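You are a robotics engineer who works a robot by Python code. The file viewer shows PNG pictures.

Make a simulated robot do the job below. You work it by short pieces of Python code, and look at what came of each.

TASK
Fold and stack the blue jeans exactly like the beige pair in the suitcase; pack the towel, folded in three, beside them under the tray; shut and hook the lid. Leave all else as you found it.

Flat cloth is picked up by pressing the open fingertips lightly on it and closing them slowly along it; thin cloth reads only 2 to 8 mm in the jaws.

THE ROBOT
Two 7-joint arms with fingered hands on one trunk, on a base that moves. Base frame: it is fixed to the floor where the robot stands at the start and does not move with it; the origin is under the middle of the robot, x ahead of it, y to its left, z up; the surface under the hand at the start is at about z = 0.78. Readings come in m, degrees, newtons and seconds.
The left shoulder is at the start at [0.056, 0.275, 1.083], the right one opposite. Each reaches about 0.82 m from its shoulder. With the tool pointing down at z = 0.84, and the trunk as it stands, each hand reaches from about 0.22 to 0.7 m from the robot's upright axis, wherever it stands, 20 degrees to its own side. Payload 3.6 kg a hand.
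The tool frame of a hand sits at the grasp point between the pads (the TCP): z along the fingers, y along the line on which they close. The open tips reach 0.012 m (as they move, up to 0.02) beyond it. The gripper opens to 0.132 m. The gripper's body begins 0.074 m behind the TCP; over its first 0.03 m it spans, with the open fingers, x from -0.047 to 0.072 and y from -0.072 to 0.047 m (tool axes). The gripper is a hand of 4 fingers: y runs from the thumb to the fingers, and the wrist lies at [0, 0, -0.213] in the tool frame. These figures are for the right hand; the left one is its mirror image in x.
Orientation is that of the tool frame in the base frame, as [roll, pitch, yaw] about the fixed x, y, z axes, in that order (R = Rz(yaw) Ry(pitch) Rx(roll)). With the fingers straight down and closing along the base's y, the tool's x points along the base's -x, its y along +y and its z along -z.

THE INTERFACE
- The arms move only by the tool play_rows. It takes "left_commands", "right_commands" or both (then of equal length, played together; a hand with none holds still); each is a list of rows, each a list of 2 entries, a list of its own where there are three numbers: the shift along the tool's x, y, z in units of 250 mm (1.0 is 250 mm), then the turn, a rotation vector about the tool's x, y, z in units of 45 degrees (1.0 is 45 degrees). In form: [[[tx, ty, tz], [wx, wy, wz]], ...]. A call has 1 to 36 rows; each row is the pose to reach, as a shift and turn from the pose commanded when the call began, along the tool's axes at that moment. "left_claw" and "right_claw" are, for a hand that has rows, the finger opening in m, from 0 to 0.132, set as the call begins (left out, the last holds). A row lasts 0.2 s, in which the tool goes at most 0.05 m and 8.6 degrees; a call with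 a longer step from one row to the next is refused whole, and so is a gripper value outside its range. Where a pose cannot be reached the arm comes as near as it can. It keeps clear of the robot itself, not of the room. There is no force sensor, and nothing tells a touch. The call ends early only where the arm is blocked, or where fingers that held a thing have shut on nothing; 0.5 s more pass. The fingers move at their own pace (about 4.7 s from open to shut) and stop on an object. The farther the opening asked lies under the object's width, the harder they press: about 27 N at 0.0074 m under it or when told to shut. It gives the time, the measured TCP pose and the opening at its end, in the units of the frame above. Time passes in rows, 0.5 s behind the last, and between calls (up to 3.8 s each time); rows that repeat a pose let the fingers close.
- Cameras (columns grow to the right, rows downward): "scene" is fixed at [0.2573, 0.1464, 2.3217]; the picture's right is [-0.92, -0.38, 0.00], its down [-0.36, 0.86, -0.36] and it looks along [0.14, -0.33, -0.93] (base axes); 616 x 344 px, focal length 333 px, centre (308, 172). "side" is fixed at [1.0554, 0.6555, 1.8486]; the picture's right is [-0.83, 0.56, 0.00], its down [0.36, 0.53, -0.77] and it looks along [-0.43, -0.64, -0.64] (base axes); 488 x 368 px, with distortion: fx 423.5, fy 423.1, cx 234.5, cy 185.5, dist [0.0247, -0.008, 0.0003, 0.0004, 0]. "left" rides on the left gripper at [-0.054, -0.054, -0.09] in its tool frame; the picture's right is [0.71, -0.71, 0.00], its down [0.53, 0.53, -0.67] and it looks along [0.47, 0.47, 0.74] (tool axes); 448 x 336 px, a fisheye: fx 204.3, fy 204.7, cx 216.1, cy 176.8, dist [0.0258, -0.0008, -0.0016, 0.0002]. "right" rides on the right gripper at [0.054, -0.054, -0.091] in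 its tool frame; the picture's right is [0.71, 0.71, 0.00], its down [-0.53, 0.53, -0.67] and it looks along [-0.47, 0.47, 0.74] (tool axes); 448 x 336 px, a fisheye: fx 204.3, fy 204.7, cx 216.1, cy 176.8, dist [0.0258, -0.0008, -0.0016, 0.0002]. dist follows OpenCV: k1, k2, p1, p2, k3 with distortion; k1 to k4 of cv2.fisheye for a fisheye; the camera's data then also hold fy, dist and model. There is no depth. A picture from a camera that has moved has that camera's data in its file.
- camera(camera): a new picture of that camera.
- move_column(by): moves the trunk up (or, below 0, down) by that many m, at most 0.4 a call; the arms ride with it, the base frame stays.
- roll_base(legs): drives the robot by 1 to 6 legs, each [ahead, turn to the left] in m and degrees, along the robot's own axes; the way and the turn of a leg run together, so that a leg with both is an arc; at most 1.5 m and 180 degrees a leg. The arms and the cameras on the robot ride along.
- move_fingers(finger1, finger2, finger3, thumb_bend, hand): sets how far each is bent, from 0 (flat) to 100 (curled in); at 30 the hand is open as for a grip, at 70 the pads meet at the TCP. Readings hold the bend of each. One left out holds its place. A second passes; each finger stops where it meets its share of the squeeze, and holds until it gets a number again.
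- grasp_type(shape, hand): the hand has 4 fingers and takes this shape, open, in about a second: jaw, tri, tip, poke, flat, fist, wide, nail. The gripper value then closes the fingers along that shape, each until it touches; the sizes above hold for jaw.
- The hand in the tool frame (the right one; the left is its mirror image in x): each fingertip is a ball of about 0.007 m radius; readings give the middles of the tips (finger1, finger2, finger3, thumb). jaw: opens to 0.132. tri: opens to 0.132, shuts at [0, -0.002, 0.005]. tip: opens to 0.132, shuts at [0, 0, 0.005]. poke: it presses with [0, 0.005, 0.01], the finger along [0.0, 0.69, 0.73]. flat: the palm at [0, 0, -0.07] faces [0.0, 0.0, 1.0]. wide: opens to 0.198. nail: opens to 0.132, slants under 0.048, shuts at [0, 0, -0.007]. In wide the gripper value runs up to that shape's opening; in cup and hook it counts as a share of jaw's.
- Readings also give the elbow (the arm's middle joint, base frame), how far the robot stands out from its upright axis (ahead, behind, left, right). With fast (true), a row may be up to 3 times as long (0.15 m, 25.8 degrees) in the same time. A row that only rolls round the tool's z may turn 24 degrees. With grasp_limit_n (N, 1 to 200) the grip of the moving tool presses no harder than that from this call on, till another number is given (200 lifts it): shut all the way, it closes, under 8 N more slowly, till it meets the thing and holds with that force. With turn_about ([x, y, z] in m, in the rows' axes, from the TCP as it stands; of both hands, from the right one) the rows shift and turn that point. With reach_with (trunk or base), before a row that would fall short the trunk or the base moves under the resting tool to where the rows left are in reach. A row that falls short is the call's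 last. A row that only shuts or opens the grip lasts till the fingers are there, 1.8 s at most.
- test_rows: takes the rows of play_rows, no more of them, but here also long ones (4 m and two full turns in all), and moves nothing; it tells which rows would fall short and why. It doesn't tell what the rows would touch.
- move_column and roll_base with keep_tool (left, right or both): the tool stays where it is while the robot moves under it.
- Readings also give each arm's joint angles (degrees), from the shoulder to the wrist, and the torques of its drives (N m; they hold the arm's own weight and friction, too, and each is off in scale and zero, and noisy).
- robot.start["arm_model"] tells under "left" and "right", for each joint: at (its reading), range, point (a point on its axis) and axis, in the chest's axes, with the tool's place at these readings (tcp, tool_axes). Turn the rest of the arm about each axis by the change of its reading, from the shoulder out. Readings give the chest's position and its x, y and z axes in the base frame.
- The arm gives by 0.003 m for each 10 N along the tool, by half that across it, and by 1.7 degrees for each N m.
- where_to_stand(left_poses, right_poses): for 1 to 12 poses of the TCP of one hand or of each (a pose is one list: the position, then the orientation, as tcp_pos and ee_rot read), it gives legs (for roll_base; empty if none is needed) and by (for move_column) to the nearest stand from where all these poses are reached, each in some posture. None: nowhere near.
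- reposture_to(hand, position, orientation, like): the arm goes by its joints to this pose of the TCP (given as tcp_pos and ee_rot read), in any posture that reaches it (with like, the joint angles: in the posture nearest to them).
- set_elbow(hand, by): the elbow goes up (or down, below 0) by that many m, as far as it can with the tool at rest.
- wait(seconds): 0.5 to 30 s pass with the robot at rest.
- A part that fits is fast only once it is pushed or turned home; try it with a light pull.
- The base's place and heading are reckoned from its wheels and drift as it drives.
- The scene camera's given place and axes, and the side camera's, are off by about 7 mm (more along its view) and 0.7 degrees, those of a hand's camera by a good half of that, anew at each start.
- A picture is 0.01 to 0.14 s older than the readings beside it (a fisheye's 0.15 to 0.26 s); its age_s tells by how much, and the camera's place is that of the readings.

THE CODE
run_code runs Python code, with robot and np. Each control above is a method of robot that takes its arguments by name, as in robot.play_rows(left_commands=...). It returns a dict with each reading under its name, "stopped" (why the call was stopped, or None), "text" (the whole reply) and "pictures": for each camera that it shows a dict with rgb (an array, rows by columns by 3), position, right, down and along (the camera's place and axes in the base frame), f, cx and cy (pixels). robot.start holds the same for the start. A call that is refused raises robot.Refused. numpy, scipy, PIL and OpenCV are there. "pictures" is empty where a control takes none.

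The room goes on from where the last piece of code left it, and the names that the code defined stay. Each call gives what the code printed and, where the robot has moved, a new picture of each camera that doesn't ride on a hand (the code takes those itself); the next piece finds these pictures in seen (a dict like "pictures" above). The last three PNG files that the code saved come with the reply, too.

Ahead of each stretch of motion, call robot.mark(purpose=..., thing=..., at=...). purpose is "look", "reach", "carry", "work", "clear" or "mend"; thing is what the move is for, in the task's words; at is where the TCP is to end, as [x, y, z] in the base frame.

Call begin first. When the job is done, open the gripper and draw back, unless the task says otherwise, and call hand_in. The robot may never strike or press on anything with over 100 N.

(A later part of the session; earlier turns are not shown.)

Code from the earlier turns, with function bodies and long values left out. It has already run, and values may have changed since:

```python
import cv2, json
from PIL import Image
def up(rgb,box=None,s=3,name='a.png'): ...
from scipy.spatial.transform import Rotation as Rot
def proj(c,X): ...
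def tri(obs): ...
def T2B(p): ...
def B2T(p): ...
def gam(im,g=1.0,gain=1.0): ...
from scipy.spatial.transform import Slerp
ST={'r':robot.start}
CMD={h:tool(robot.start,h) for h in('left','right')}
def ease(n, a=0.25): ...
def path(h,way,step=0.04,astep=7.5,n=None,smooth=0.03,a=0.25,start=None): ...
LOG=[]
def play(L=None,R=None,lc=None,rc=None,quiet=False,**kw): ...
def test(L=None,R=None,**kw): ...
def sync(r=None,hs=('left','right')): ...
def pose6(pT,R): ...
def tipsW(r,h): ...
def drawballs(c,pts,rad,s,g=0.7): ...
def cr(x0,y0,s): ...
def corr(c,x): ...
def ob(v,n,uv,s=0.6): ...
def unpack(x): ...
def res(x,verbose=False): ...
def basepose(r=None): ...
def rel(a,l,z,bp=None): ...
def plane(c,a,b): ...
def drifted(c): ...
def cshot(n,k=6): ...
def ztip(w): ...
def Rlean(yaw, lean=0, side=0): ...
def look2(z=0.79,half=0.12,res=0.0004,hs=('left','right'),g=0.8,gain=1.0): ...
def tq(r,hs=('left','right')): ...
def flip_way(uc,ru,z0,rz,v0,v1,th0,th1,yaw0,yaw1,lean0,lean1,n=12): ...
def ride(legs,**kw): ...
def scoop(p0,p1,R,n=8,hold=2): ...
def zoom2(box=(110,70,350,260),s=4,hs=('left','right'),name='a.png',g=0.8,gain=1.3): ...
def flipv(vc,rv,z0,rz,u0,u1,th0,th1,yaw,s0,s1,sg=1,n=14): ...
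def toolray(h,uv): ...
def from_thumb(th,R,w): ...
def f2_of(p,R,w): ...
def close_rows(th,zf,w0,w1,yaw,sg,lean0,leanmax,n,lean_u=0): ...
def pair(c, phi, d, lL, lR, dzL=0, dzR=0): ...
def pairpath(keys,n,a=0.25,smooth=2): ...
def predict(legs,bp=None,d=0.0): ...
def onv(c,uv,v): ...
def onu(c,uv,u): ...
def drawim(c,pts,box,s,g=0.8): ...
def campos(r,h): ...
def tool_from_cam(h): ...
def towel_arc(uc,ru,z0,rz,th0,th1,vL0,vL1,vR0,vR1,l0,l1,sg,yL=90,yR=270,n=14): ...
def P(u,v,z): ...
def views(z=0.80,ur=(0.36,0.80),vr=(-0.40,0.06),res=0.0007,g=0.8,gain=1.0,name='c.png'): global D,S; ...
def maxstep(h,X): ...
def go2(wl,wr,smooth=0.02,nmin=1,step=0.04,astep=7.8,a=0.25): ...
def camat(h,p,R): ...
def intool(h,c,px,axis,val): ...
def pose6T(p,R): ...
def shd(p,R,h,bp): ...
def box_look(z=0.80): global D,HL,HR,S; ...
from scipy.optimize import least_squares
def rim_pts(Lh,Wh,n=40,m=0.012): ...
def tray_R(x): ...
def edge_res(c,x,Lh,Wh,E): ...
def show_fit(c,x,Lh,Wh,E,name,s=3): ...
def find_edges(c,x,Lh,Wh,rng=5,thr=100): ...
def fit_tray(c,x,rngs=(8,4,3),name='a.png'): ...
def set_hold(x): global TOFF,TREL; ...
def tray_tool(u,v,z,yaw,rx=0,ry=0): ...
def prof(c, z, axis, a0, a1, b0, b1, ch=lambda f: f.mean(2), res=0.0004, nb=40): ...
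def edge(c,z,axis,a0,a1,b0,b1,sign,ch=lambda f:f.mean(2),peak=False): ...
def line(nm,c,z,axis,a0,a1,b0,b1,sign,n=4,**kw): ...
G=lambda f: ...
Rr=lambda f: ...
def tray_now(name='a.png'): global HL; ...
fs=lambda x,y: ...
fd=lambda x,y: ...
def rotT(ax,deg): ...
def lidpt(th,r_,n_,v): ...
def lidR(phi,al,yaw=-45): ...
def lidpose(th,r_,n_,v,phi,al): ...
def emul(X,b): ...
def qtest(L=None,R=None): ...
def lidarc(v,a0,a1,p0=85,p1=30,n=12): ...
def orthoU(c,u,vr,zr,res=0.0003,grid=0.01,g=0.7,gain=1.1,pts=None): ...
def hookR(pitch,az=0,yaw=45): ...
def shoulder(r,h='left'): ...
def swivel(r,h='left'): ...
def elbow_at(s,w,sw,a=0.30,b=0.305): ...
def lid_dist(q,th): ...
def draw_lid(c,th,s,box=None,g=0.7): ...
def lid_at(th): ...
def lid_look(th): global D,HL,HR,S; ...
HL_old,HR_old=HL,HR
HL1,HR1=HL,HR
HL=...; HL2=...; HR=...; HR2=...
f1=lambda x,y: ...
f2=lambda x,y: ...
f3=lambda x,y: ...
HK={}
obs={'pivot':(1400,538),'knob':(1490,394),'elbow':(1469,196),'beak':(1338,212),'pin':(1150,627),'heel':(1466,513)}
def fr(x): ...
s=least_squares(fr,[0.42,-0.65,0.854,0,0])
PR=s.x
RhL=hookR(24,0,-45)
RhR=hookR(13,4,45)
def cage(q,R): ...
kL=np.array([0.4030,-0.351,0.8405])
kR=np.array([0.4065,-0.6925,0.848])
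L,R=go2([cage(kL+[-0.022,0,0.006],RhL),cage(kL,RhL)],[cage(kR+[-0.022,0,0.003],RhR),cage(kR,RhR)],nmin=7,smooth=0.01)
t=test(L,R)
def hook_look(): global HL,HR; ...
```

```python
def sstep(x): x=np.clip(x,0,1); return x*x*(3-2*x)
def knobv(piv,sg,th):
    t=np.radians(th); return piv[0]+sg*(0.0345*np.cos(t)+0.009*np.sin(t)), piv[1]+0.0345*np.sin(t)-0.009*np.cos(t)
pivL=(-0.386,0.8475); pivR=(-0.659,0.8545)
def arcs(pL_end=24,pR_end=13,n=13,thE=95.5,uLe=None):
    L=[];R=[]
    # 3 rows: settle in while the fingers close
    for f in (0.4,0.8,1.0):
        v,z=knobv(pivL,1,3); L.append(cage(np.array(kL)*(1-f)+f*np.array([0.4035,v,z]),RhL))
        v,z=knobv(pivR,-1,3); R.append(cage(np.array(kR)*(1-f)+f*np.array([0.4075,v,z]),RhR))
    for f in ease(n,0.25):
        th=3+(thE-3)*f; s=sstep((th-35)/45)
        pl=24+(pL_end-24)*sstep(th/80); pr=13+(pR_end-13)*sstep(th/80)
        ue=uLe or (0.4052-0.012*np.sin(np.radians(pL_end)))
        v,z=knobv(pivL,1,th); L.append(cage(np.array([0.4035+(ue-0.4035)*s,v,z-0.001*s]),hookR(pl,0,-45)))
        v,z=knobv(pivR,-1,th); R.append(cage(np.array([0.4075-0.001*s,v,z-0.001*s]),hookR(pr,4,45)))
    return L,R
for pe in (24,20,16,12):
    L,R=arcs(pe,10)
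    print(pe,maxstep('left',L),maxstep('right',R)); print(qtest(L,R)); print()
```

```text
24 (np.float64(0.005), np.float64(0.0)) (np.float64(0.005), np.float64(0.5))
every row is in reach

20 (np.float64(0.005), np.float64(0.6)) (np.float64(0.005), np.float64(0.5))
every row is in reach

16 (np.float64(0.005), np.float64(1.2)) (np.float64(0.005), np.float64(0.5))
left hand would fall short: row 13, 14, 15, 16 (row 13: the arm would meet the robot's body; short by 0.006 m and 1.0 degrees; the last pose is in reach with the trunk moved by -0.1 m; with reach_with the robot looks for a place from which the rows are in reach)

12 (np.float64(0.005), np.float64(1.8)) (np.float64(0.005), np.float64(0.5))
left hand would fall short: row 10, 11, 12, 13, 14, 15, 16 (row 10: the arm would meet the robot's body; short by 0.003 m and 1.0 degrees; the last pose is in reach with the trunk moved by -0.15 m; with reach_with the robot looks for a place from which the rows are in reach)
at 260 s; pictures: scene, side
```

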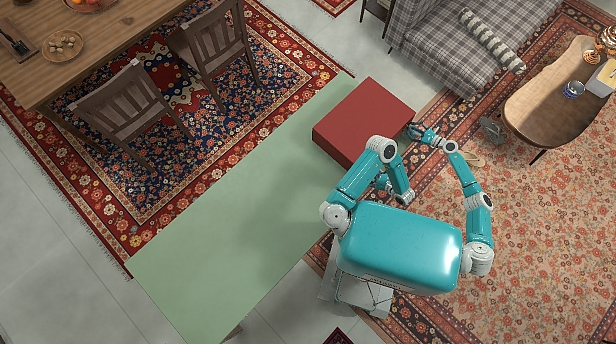

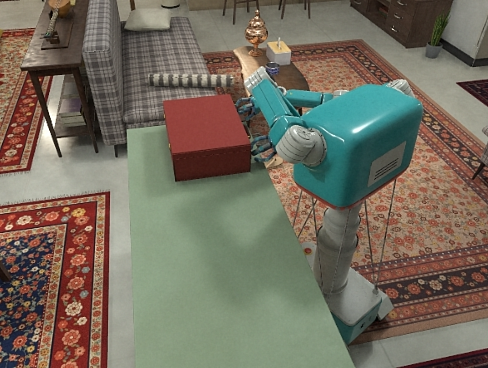

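```python
L,R=arcs(21,11)
t=qtest(L,R); print(t)
assert 'every row is in reach' in t
robot.mark(purpose='work',thing='hooks of the lid',at=[float(x) for x in L[-1][0]])
r=play(L,R,lc=0.020,rc=0.020,grasp_limit_n=20)
tq(r)
hook_look()
```

```text
every row is in reach
left T [ 0.3963 -0.3803  0.8834] err [ 0.   0.  -0.1] rot err 0.2 w 0.0197 elbT [ 0.387 -0.337  1.17 ] q [117.2, 8.1, -114.6, 108.6, -86.3, 110.4, 42.1]
right T [ 0.4017 -0.6654  0.8898] err [ 0.1 -0.4  0.1] rot err 0.2 w 0.0206 elbT [-0.076 -0.57   0.929] q [60.0, 27.8, -49.4, 70.3, -64.9, 25.0, -13.1]
t 264.6 stopped None base [0.0331, -0.1449, -83.2] chest [0.0355, -0.1569, 1.0668]
left tq [15.5, 5.04, 3.29, 0.55, -0.05, 0.77, 0.21] tips [[-0.0176, -0.0005, 0.0046], [0.0001, 0.0165, 0.0047], [0.0163, 0.0002, 0.0051], [-0.0007, -0.0163, 0.0055]] bend [64.0, 64.0, 64.0, 64.0]
right tq [15.58, 2.61, 5.04, 2.35, 0.2, -0.37, -0.02] tips [[0.0176, -0.0003, 0.005], [-0.0005, 0.0171, 0.0051], [-0.0165, 0.0, 0.0054], [-0.0004, -0.0173, 0.0053]] bend [64.0, 64.0, 64.0, 64.0]
[[ 0.4049 -0.3932  0.893 ]
 [ 0.4048 -0.3686  0.8926]
 [ 0.397  -0.3687  0.871 ]
 [ 0.3975 -0.3923  0.8711]] [[ 0.4052 -0.6779  0.8769]
 [ 0.4036 -0.6528  0.8773]
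 [ 0.4084 -0.6532  0.9002]
 [ 0.4101 -0.6767  0.9011]] [ 0.3158 -0.4503  0.9176] [ 0.3211 -0.7466  0.9058]
at 265 s; pictures: scene, side, b.png, a.png, c.png
```

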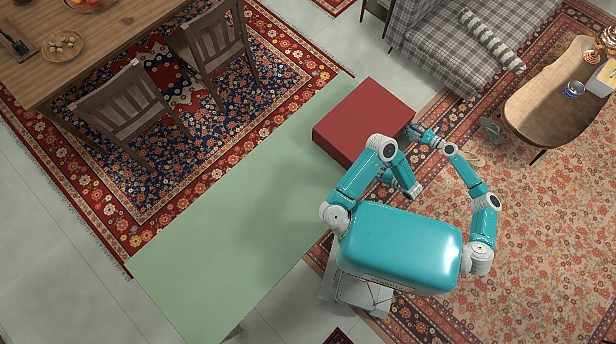

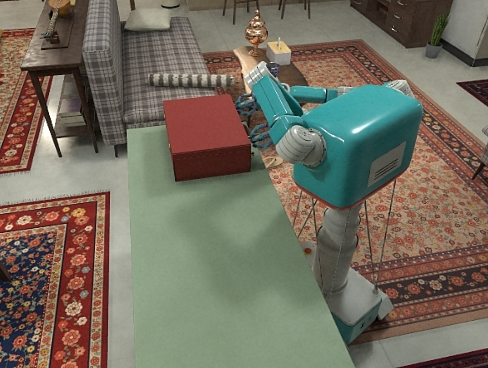

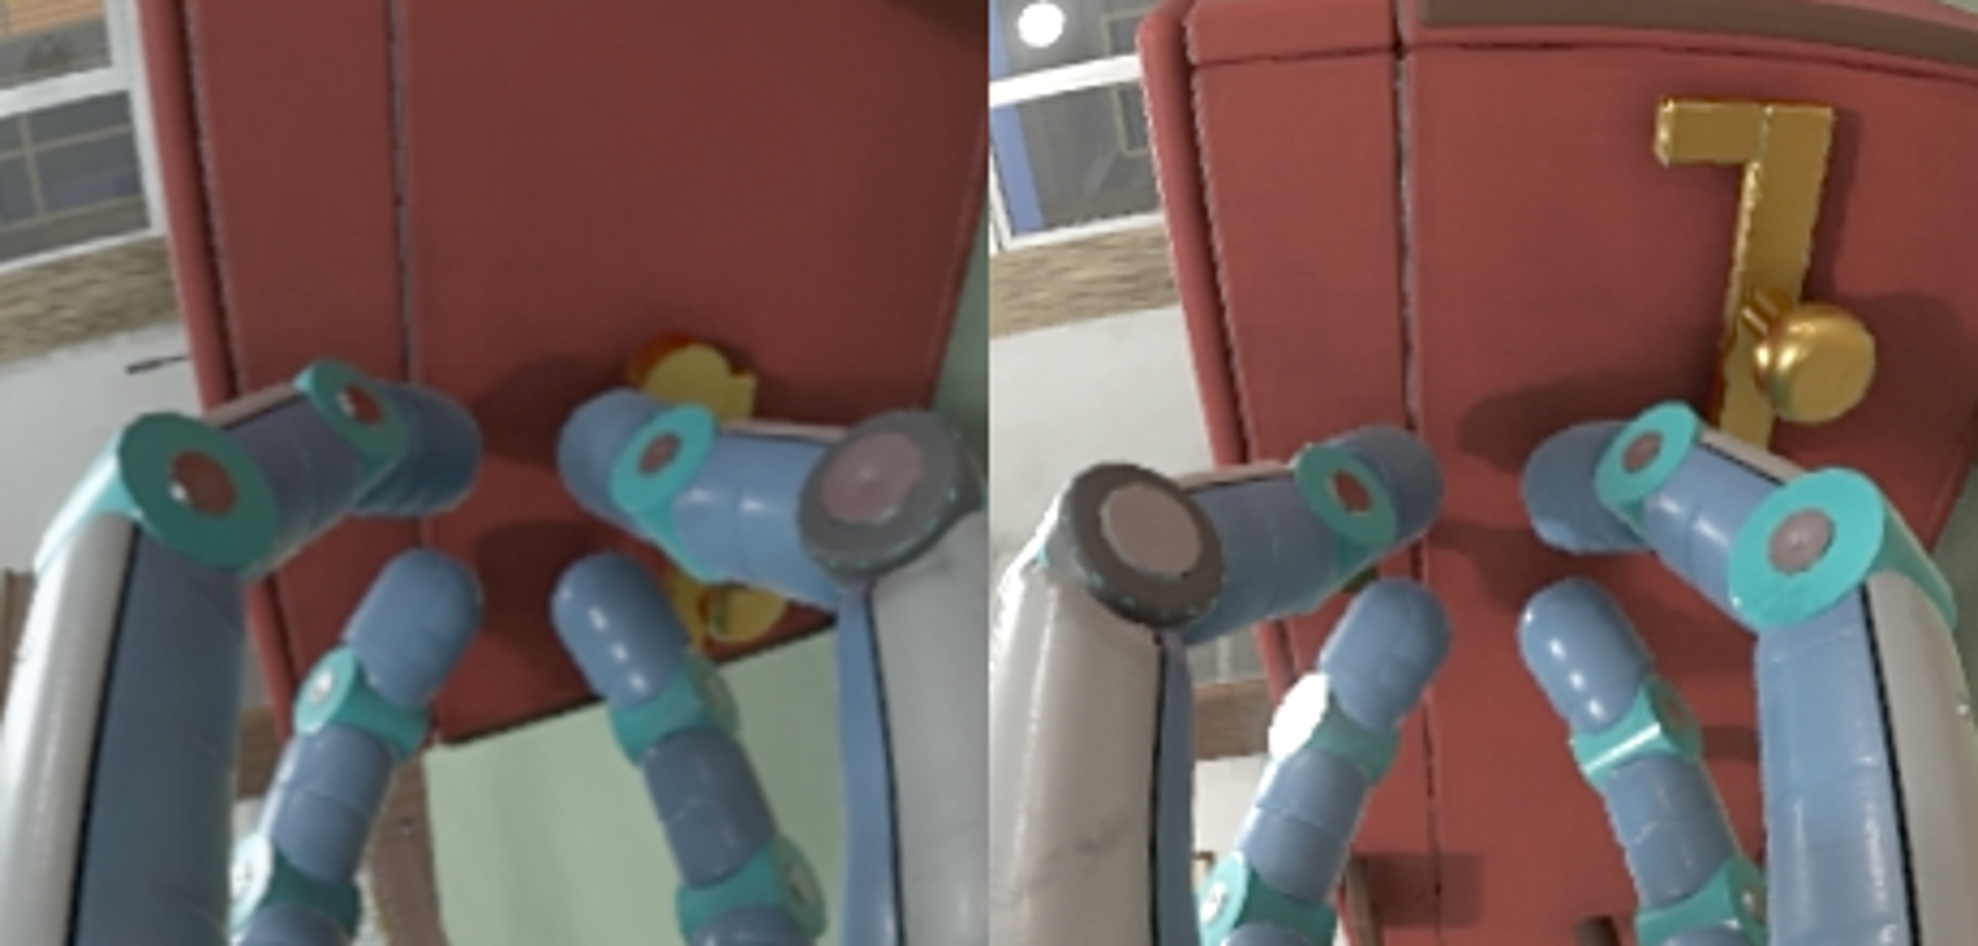

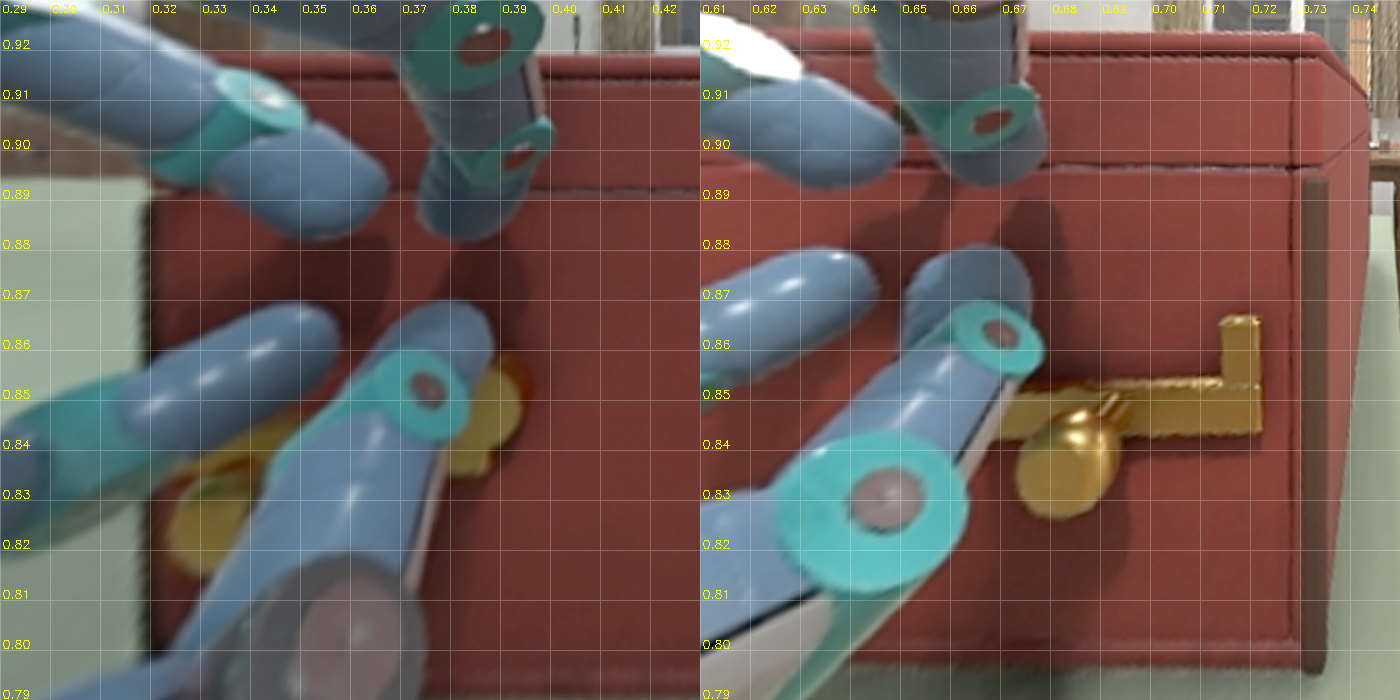

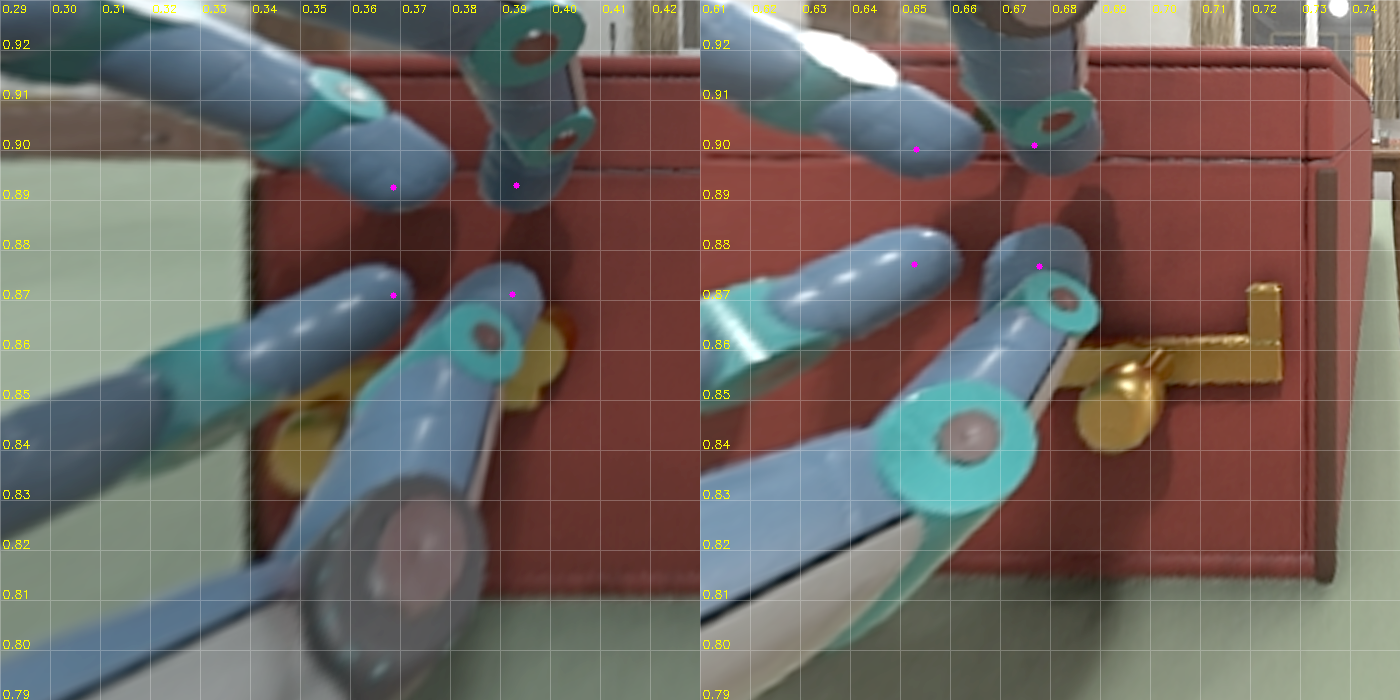

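```python
HL1,HR1=HL,HR
HL2=cshot('left',12); HR2=cshot('right',12)
up(gam(HR2['rgb'],0.7,1.1)[50:160,235:335],None,9,'b.png')
Image.fromarray(np.hstack([orthoU(HR1,0.4205,(-0.74,-0.65),(0.81,0.89),0.00012),orthoU(HR2,0.4205,(-0.74,-0.65),(0.81,0.89),0.00012)])).save('a.png')
up(np.hstack([gam(HL2['rgb'],0.7,1.1),gam(HR2['rgb'],0.7,1.1)]),None,2,'c.png')
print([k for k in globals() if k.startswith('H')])
print(LOG[-1]['text'][:300])
```

```text
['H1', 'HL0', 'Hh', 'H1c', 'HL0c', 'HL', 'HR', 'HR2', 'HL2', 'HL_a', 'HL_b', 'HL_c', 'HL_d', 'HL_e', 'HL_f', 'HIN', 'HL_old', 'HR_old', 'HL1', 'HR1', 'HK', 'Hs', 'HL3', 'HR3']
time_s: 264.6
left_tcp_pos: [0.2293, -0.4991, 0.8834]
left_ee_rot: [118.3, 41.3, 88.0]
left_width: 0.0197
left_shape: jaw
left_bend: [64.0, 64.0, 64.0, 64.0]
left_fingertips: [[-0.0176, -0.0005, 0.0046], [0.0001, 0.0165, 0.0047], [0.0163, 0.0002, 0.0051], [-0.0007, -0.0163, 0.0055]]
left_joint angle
at 265 s; pictures: b.png, a.png, c.png
```

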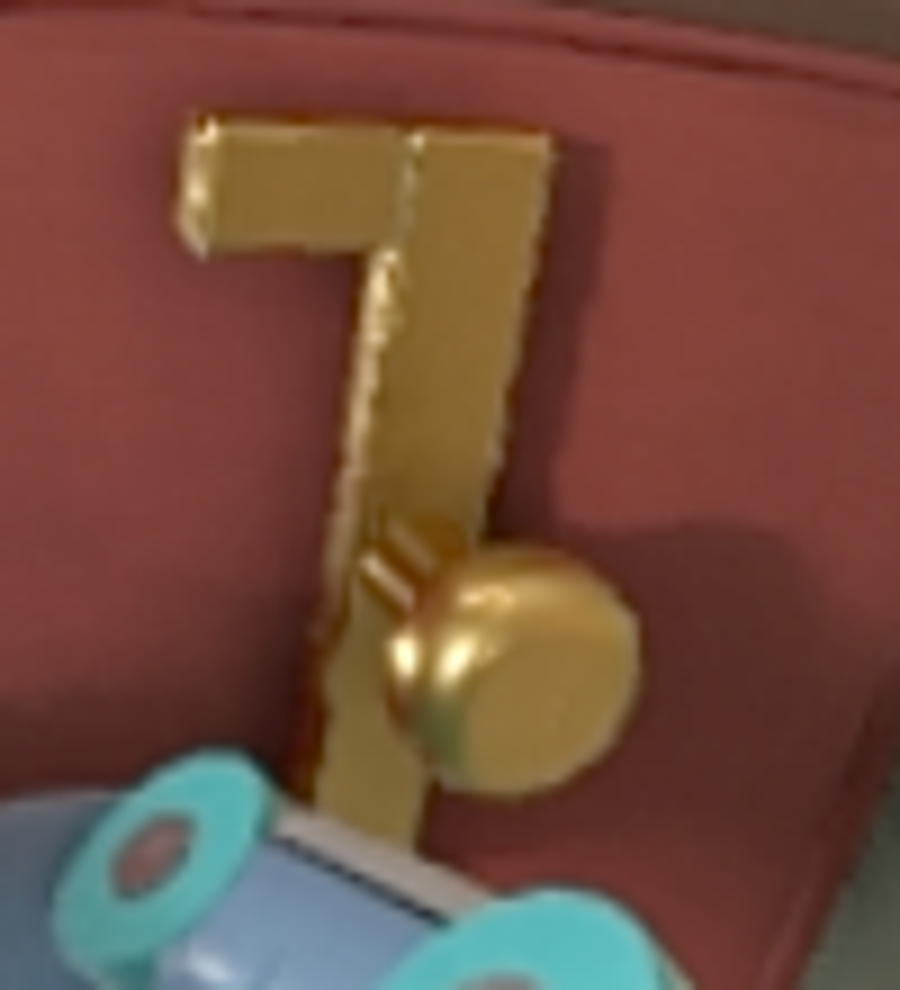

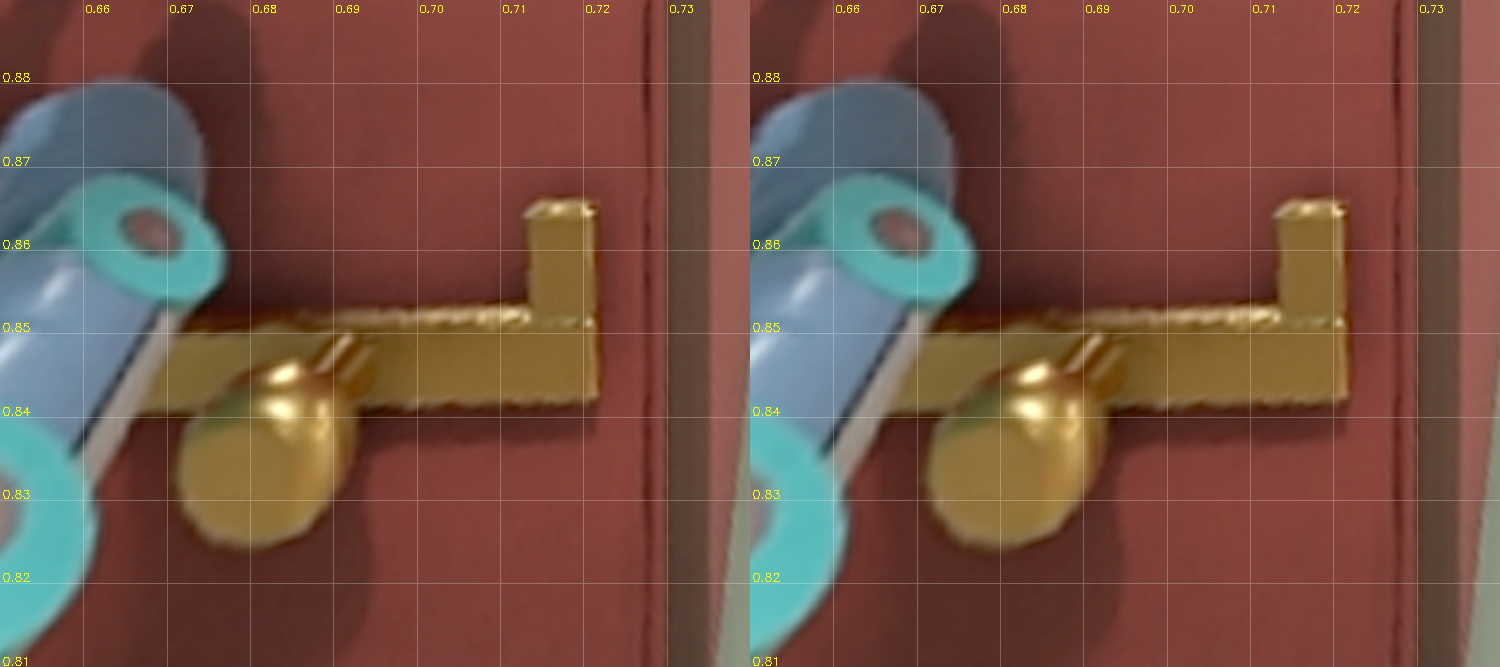

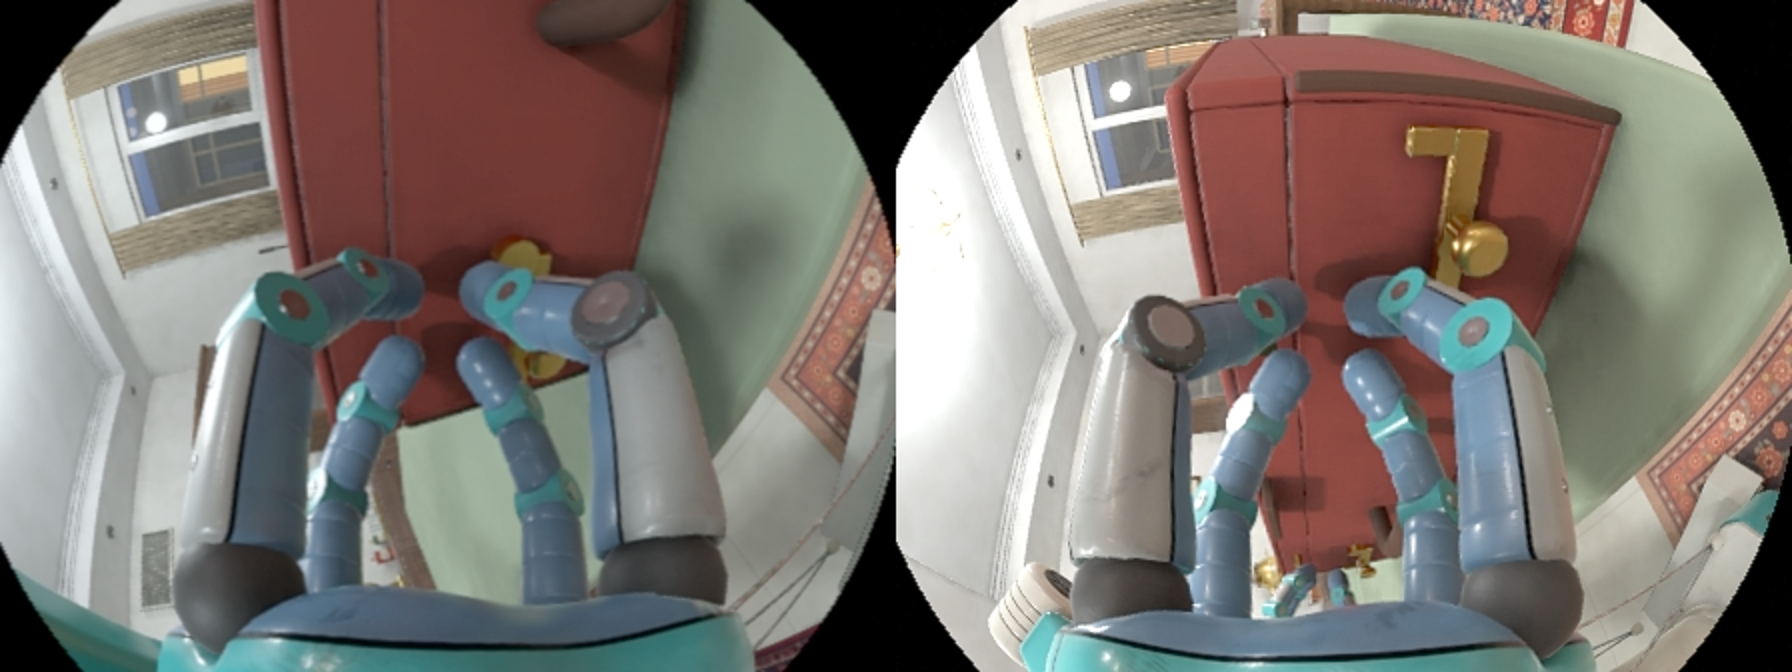

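```python
def draw_tips(c,r,hs,box,sc,name=None,g=0.7):
    x0,y0,x1,y1=box
    im=np.ascontiguousarray(cv2.resize(gam(c['rgb'],g,1.1)[y0:y1,x0:x1],None,fx=sc,fy=sc,interpolation=cv2.INTER_CUBIC))
    for h in hs:
        for t in tipsW(r,h):
            d=t-np.array(c['position']); dist=np.linalg.norm(d); d/=dist
            a=np.cross(d,[0,0,1.]); a/=np.linalg.norm(a); b=np.cross(d,a)
            pts=np.array([t+0.007*(a*np.cos(q)+b*np.sin(q)) for q in np.linspace(0,2*np.pi,40)])
            uv=proj(c,pts); uv=(uv-[x0,y0]+0.5)*sc
            cv2.polylines(im,[np.round(uv).astype(np.int32)],True,(255,0,255),1)
    if name: Image.fromarray(im).save(name)
    return im
r=LOG[-1]
draw_tips(HR2,r,['left'],(170,255,260,315),14,'a.png')
Image.fromarray(np.hstack([draw_tips(HL2,r,['left'],(170,115,265,205),9),draw_tips(HR2,r,['right'],(165,125,260,215),9)])).save('b.png')
```

```text
at 265 s; pictures: a.png, b.png
```

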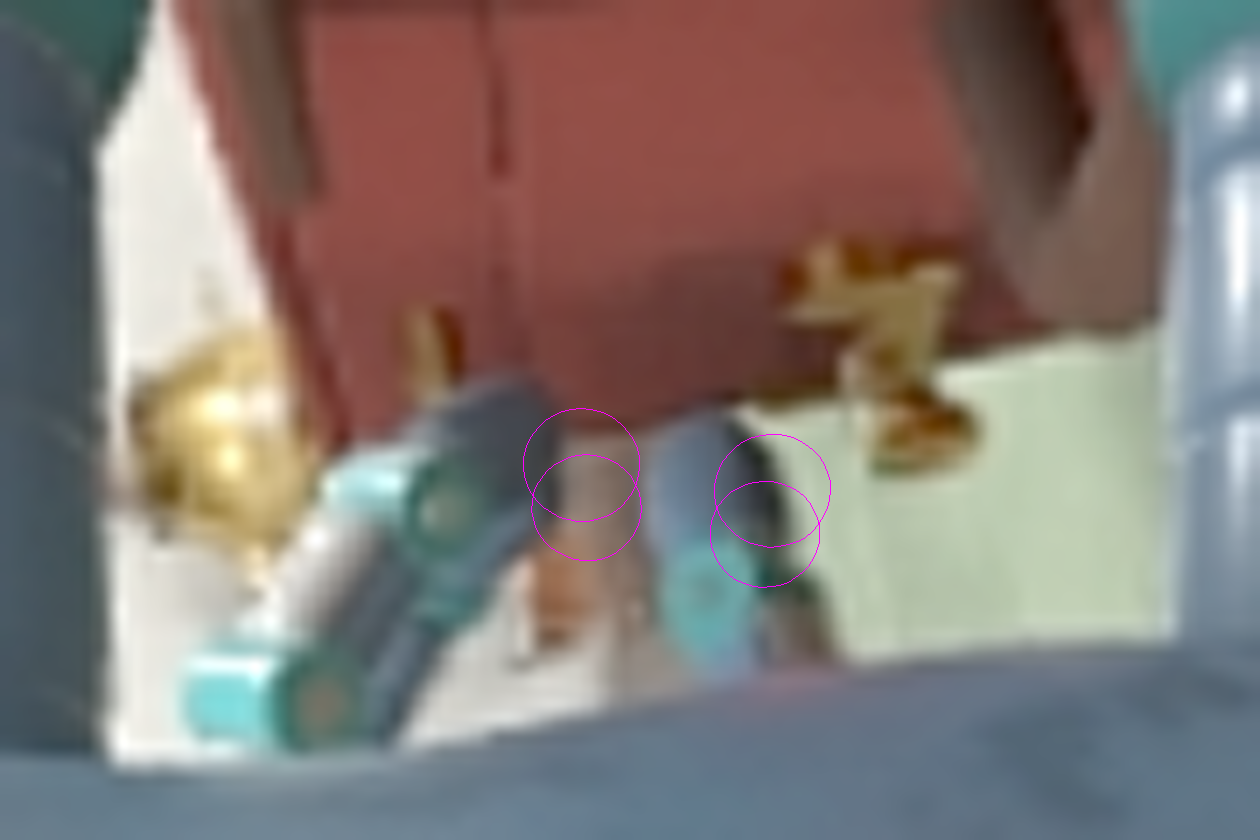

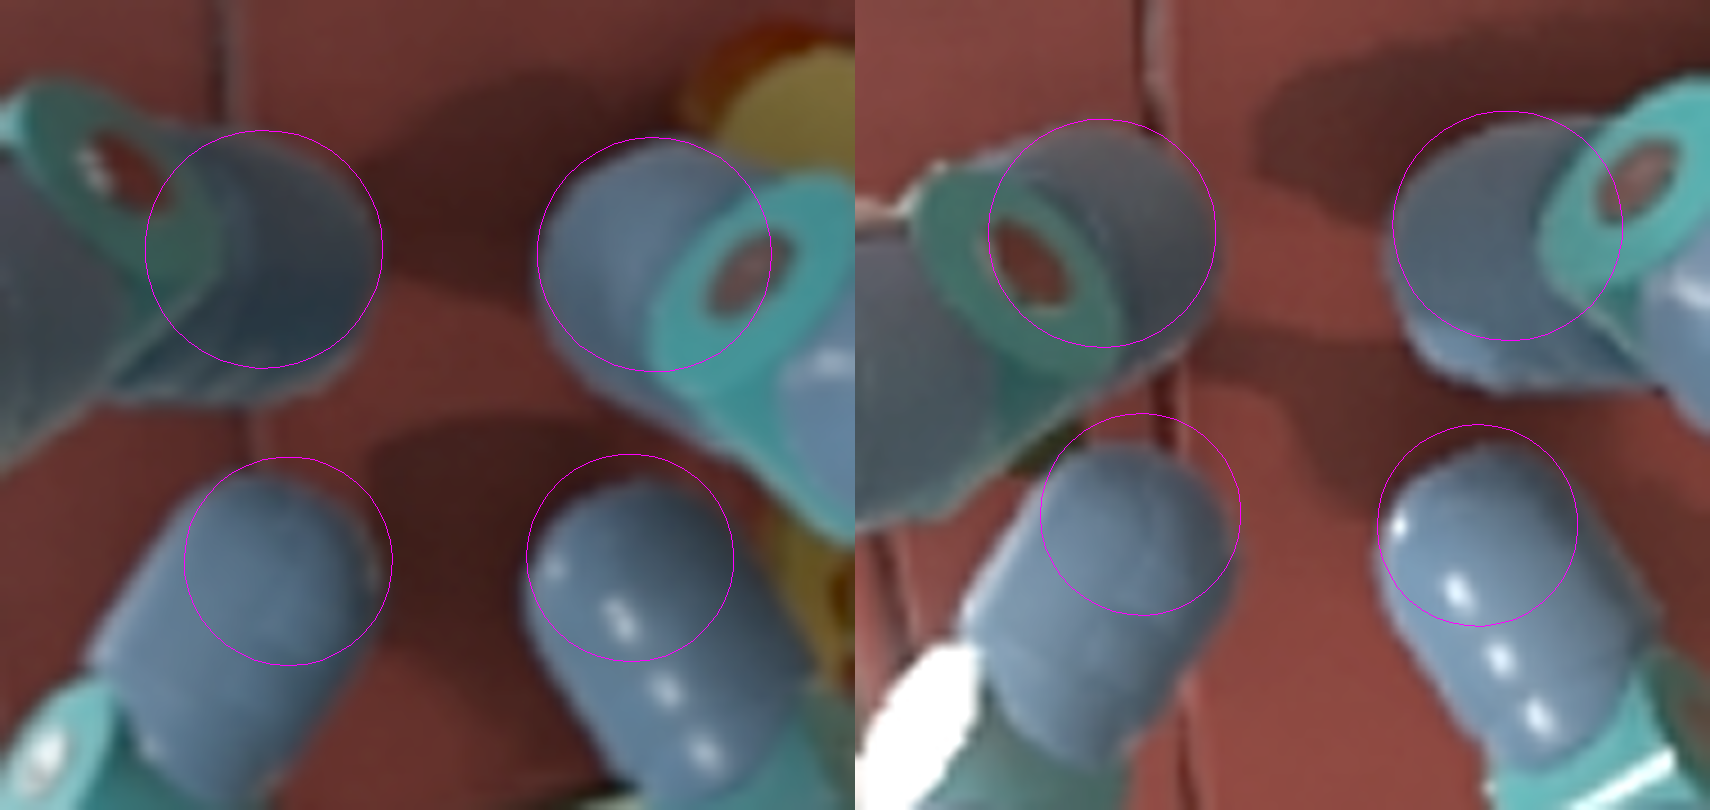

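```python
def orthoZ(c,z,ur,vr,res=0.0005,grid=0.02,g=0.8):
    us=np.arange(ur[1],ur[0],-res); vs=np.arange(vr[1],vr[0],-res); U,V=np.meshgrid(us,vs,indexing='ij')
    uv=proj(c,T2B(np.stack([U,V,np.full_like(U,z)],-1))).astype(np.float32)
    im=np.ascontiguousarray(gam(cv2.remap(c['rgb'],uv[...,0],uv[...,1],cv2.INTER_CUBIC),g,1.0)); ov=im.copy()
    uu=np.arange(np.ceil(ur[0]/grid)*grid,ur[1],grid); vv=np.arange(np.ceil(vr[0]/grid)*grid,vr[1],grid)
    for u in uu: q=int(round((ur[1]-u)/res)); cv2.line(ov,(0,q),(im.shape[1],q),(255,255,255),1)
    for v in vv: q=int(round((vr[1]-v)/res)); cv2.line(ov,(q,0),(q,im.shape[0]),(255,255,255),1)
    im=cv2.addWeighted(ov,0.25,im,0.75,0)
    for u in uu: cv2.putText(im,'%.2f'%u,(2,int(round((ur[1]-u)/res))-2),0,0.4,(255,255,0),1)
    for v in vv: cv2.putText(im,'%.2f'%abs(v),(int(round((vr[1]-v)/res))+2,12),0,0.35,(255,255,0),1)
    return im
Image.fromarray(np.hstack([orthoZ(HL2,0.783,(0.25,0.5),(-0.55,-0.25),0.0004),orthoZ(HR2,0.788,(0.25,0.5),(-0.85,-0.55),0.0004)])).save('a.png')
S=cshot('scene',10); D=cshot('side',10)
up(S['rgb'][105:215,350:480],None,8,'b.png')
up(D['rgb'][70:190,210:330],None,8,'c.png')
```

```text
at 265 s; pictures: a.png, b.png, c.png
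```

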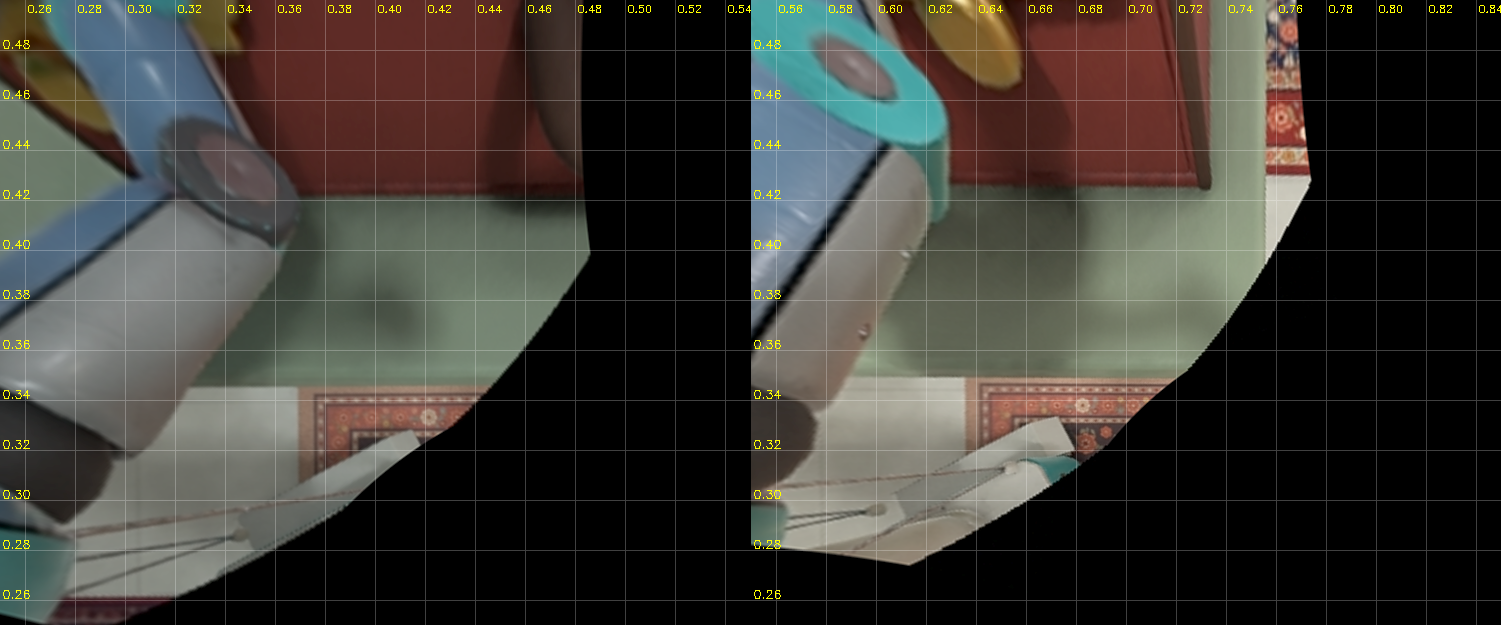

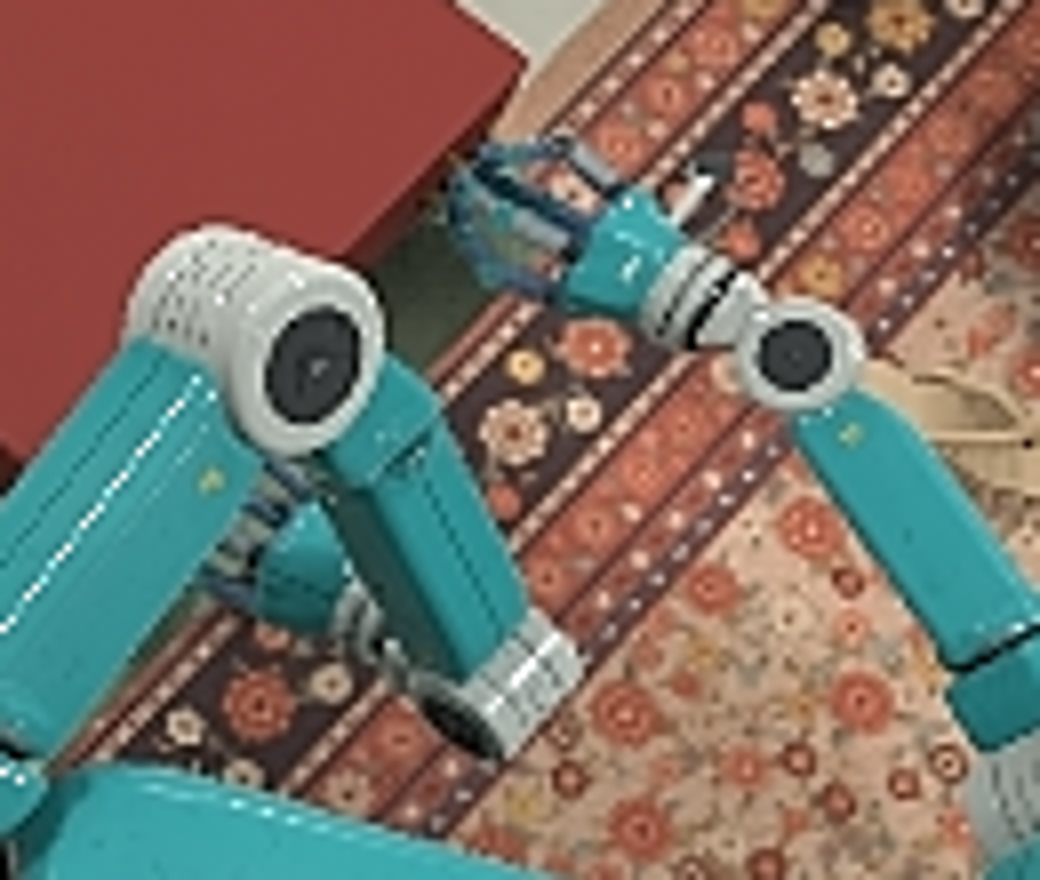

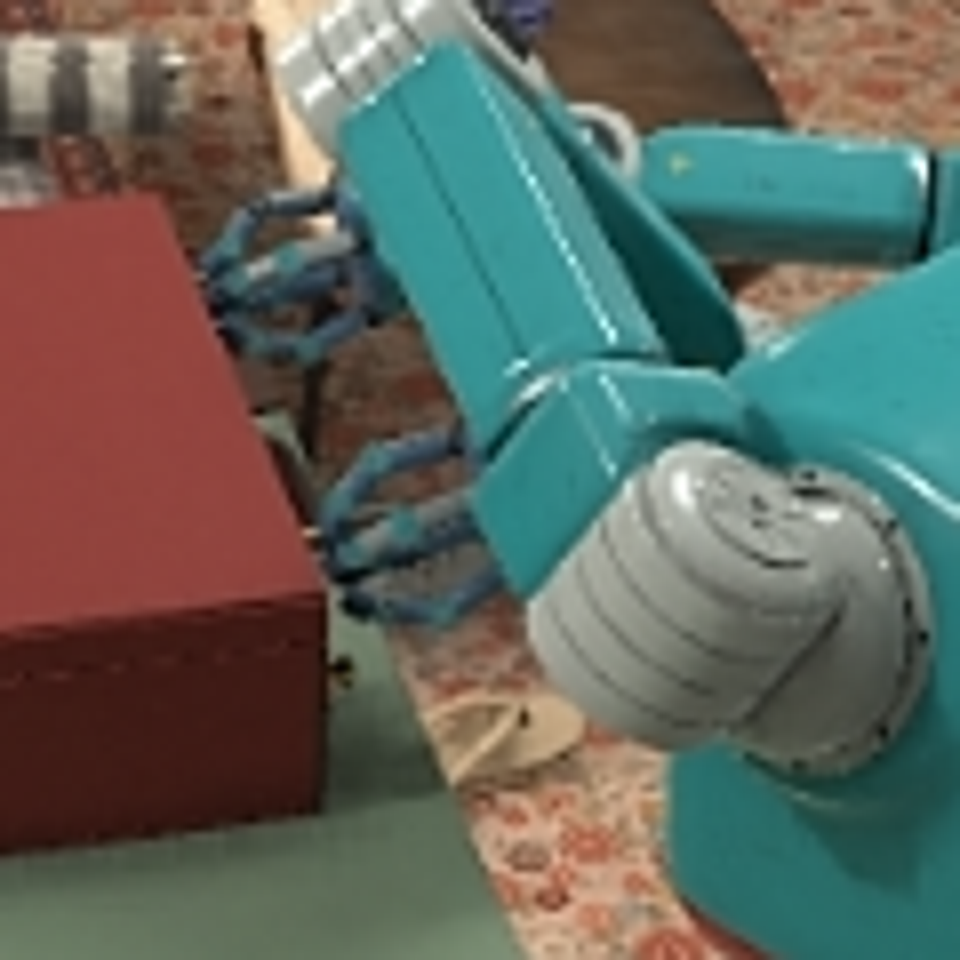

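```python
pivR=(-0.6565,0.8555)
def knobv(piv,sg,th,a=0.035,b=0.0095):
    t=np.radians(th); return piv[0]+sg*(a*np.cos(t)+b*np.sin(t)), piv[1]+a*np.sin(t)-b*np.cos(t)
def rollz(R,d): return R@Rot.from_euler('z',d,degrees=True).as_matrix()
def camT(p,R,h): return B2T(p+R@np.array([0.054 if h=='right' else -0.054,-0.054,-0.09]))
for r0 in (-45,45):
  for pit,az in ((4,2),(4,4)):
    R0=rollz(hookR(pit,az,45),r0)
    v,z=knobv(pivR,-1,0)
    Rm=Slerp([0,1],Rot.from_matrix([CMD['right'][1],R0]))
    way=[cage(np.array([0.388,-0.667,0.888]),Rm(0.15).as_matrix()),cage(np.array([0.386,v,z+0.003]),Rm(0.95).as_matrix()),cage(np.array([0.393,v,z]),R0),cage(np.array([0.4115,v,z]),R0)]
    A=path('right',way,smooth=0.008,step=0.02,astep=8.0)
    Sx=[cage(np.array([0.4115,*knobv(pivR,-1,th)]),rollz(R0,-th)) for th in np.linspace(7.5,90,12)]
    print(r0,pit,az,len(A),maxstep('right',A+Sx),camT(*A[-1],'right'),camT(*Sx[-1],'right'),qtest(None,A+Sx))
```

```text
-45 4 2 8 (np.float64(0.017), np.float64(7.6)) [ 0.3224 -0.7486  0.9065] [ 0.3187 -0.6152  0.951 ] every row is in reach
-45 4 4 8 (np.float64(0.017), np.float64(7.7)) [ 0.3245 -0.7517  0.9065] [ 0.317  -0.6185  0.951 ] every row is in reach
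45 4 2 8 (np.float64(0.017), np.float64(7.7)) [ 0.3149 -0.7489  0.7988] [ 0.3224 -0.7231  0.951 ] every row is in reach
45 4 4 8 (np.float64(0.017), np.float64(7.7)) [ 0.317  -0.7522  0.7988] [ 0.3245 -0.7262  0.951 ] every row is in reach
at 265 s; pictures: scene, side
```

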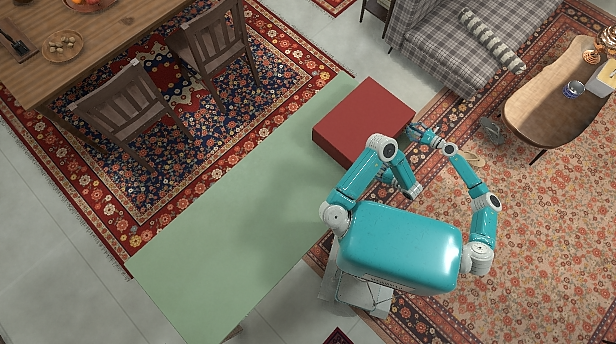

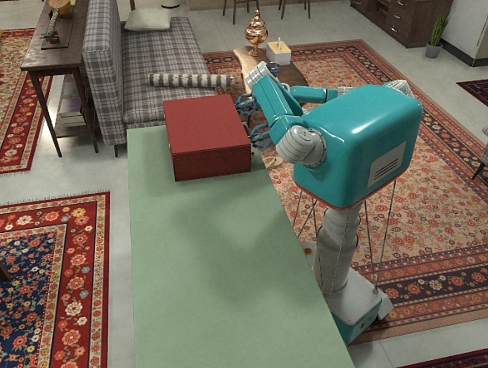

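```python
R0=rollz(hookR(4,2,45),-45)
v,z=knobv(pivR,-1,0)
Rm=Slerp([0,1],Rot.from_matrix([CMD['right'][1],R0]))
way=[cage(np.array([0.388,-0.667,0.888]),Rm(0.12).as_matrix()),cage(np.array([0.385,v,z+0.002]),Rm(0.97).as_matrix()),cage(np.array([0.393,v,z]),R0),cage(np.array([0.4115,v,z]),R0)]
A=path('right',way,smooth=0.008,step=0.014,astep=8.0)
print(np.round([B2T(p+R[:,2]*0.005) for p,R in A],4),maxstep('right',A))
assert 'every row is in reach' in qtest(None,A)
robot.mark(purpose='mend',thing='right hook of the lid',at=[float(x) for x in A[-1][0]])
r=play(None,A,rc=0.032)
tq(r,['right'])
def look1(h,up_=0.4205,vr=(-0.74,-0.62),zr=(0.81,0.93),uk=0.404):
    c=cshot(h,8); r=ST['r']; t=[B2T(x) for x in tipsW(r,h)]
    Image.fromarray(np.hstack([orthoU(c,up_,vr,zr,0.00017),orthoU(c,uk,vr,zr,0.00017,pts=t)])).save('a.png')
    draw_tips(c,r,[h],(120,70,320,240),5,'b.png')
    print(np.round(t,4),'mean',np.round(np.mean(t,0),4),'cam',B2T(c['position']))
    return c
HRa=look1('right')
```

```text
[[ 0.4008 -0.6654  0.8885]
 [ 0.3901 -0.6669  0.8878]
 [ 0.3875 -0.6714  0.8809]
 [ 0.3869 -0.676   0.8733]
 [ 0.3863 -0.6807  0.8658]
 [ 0.3858 -0.6853  0.8582]
 [ 0.3852 -0.6899  0.8506]
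 [ 0.3949 -0.6915  0.8464]
 [ 0.4058 -0.6915  0.846 ]
 [ 0.4115 -0.6915  0.846 ]] (np.float64(0.011), np.float64(7.3))
right T [ 0.4067 -0.6915  0.8471] err [0.2 0.2 0.8] rot err 0.2 w 0.0324 elbT [-0.037 -0.524  0.878] q [52.1, 13.4, -28.5, 53.7, -63.7, 36.0, -83.3]
t 267.2 stopped None base [0.0331, -0.1449, -83.2] chest [0.0355, -0.1569, 1.0668]
right tq [14.84, 2.34, 2.6, 4.31, 0.27, -0.24, 0.04] tips [[0.0217, 0.0007, 0.005], [-0.0001, 0.0232, 0.0049], [-0.0224, -0.0007, 0.005], [0.0006, -0.0225, 0.0048]] bend [61.0, 60.0, 60.0, 60.0]
[[ 0.4124 -0.713   0.8461]
 [ 0.4101 -0.6913  0.8236]
 [ 0.411  -0.6689  0.8474]
 [ 0.413  -0.6918  0.8692]] mean [ 0.4116 -0.6912  0.8466] cam [ 0.3248 -0.7474  0.9059]
at 267 s; pictures: scene, side, a.png, b.png
```

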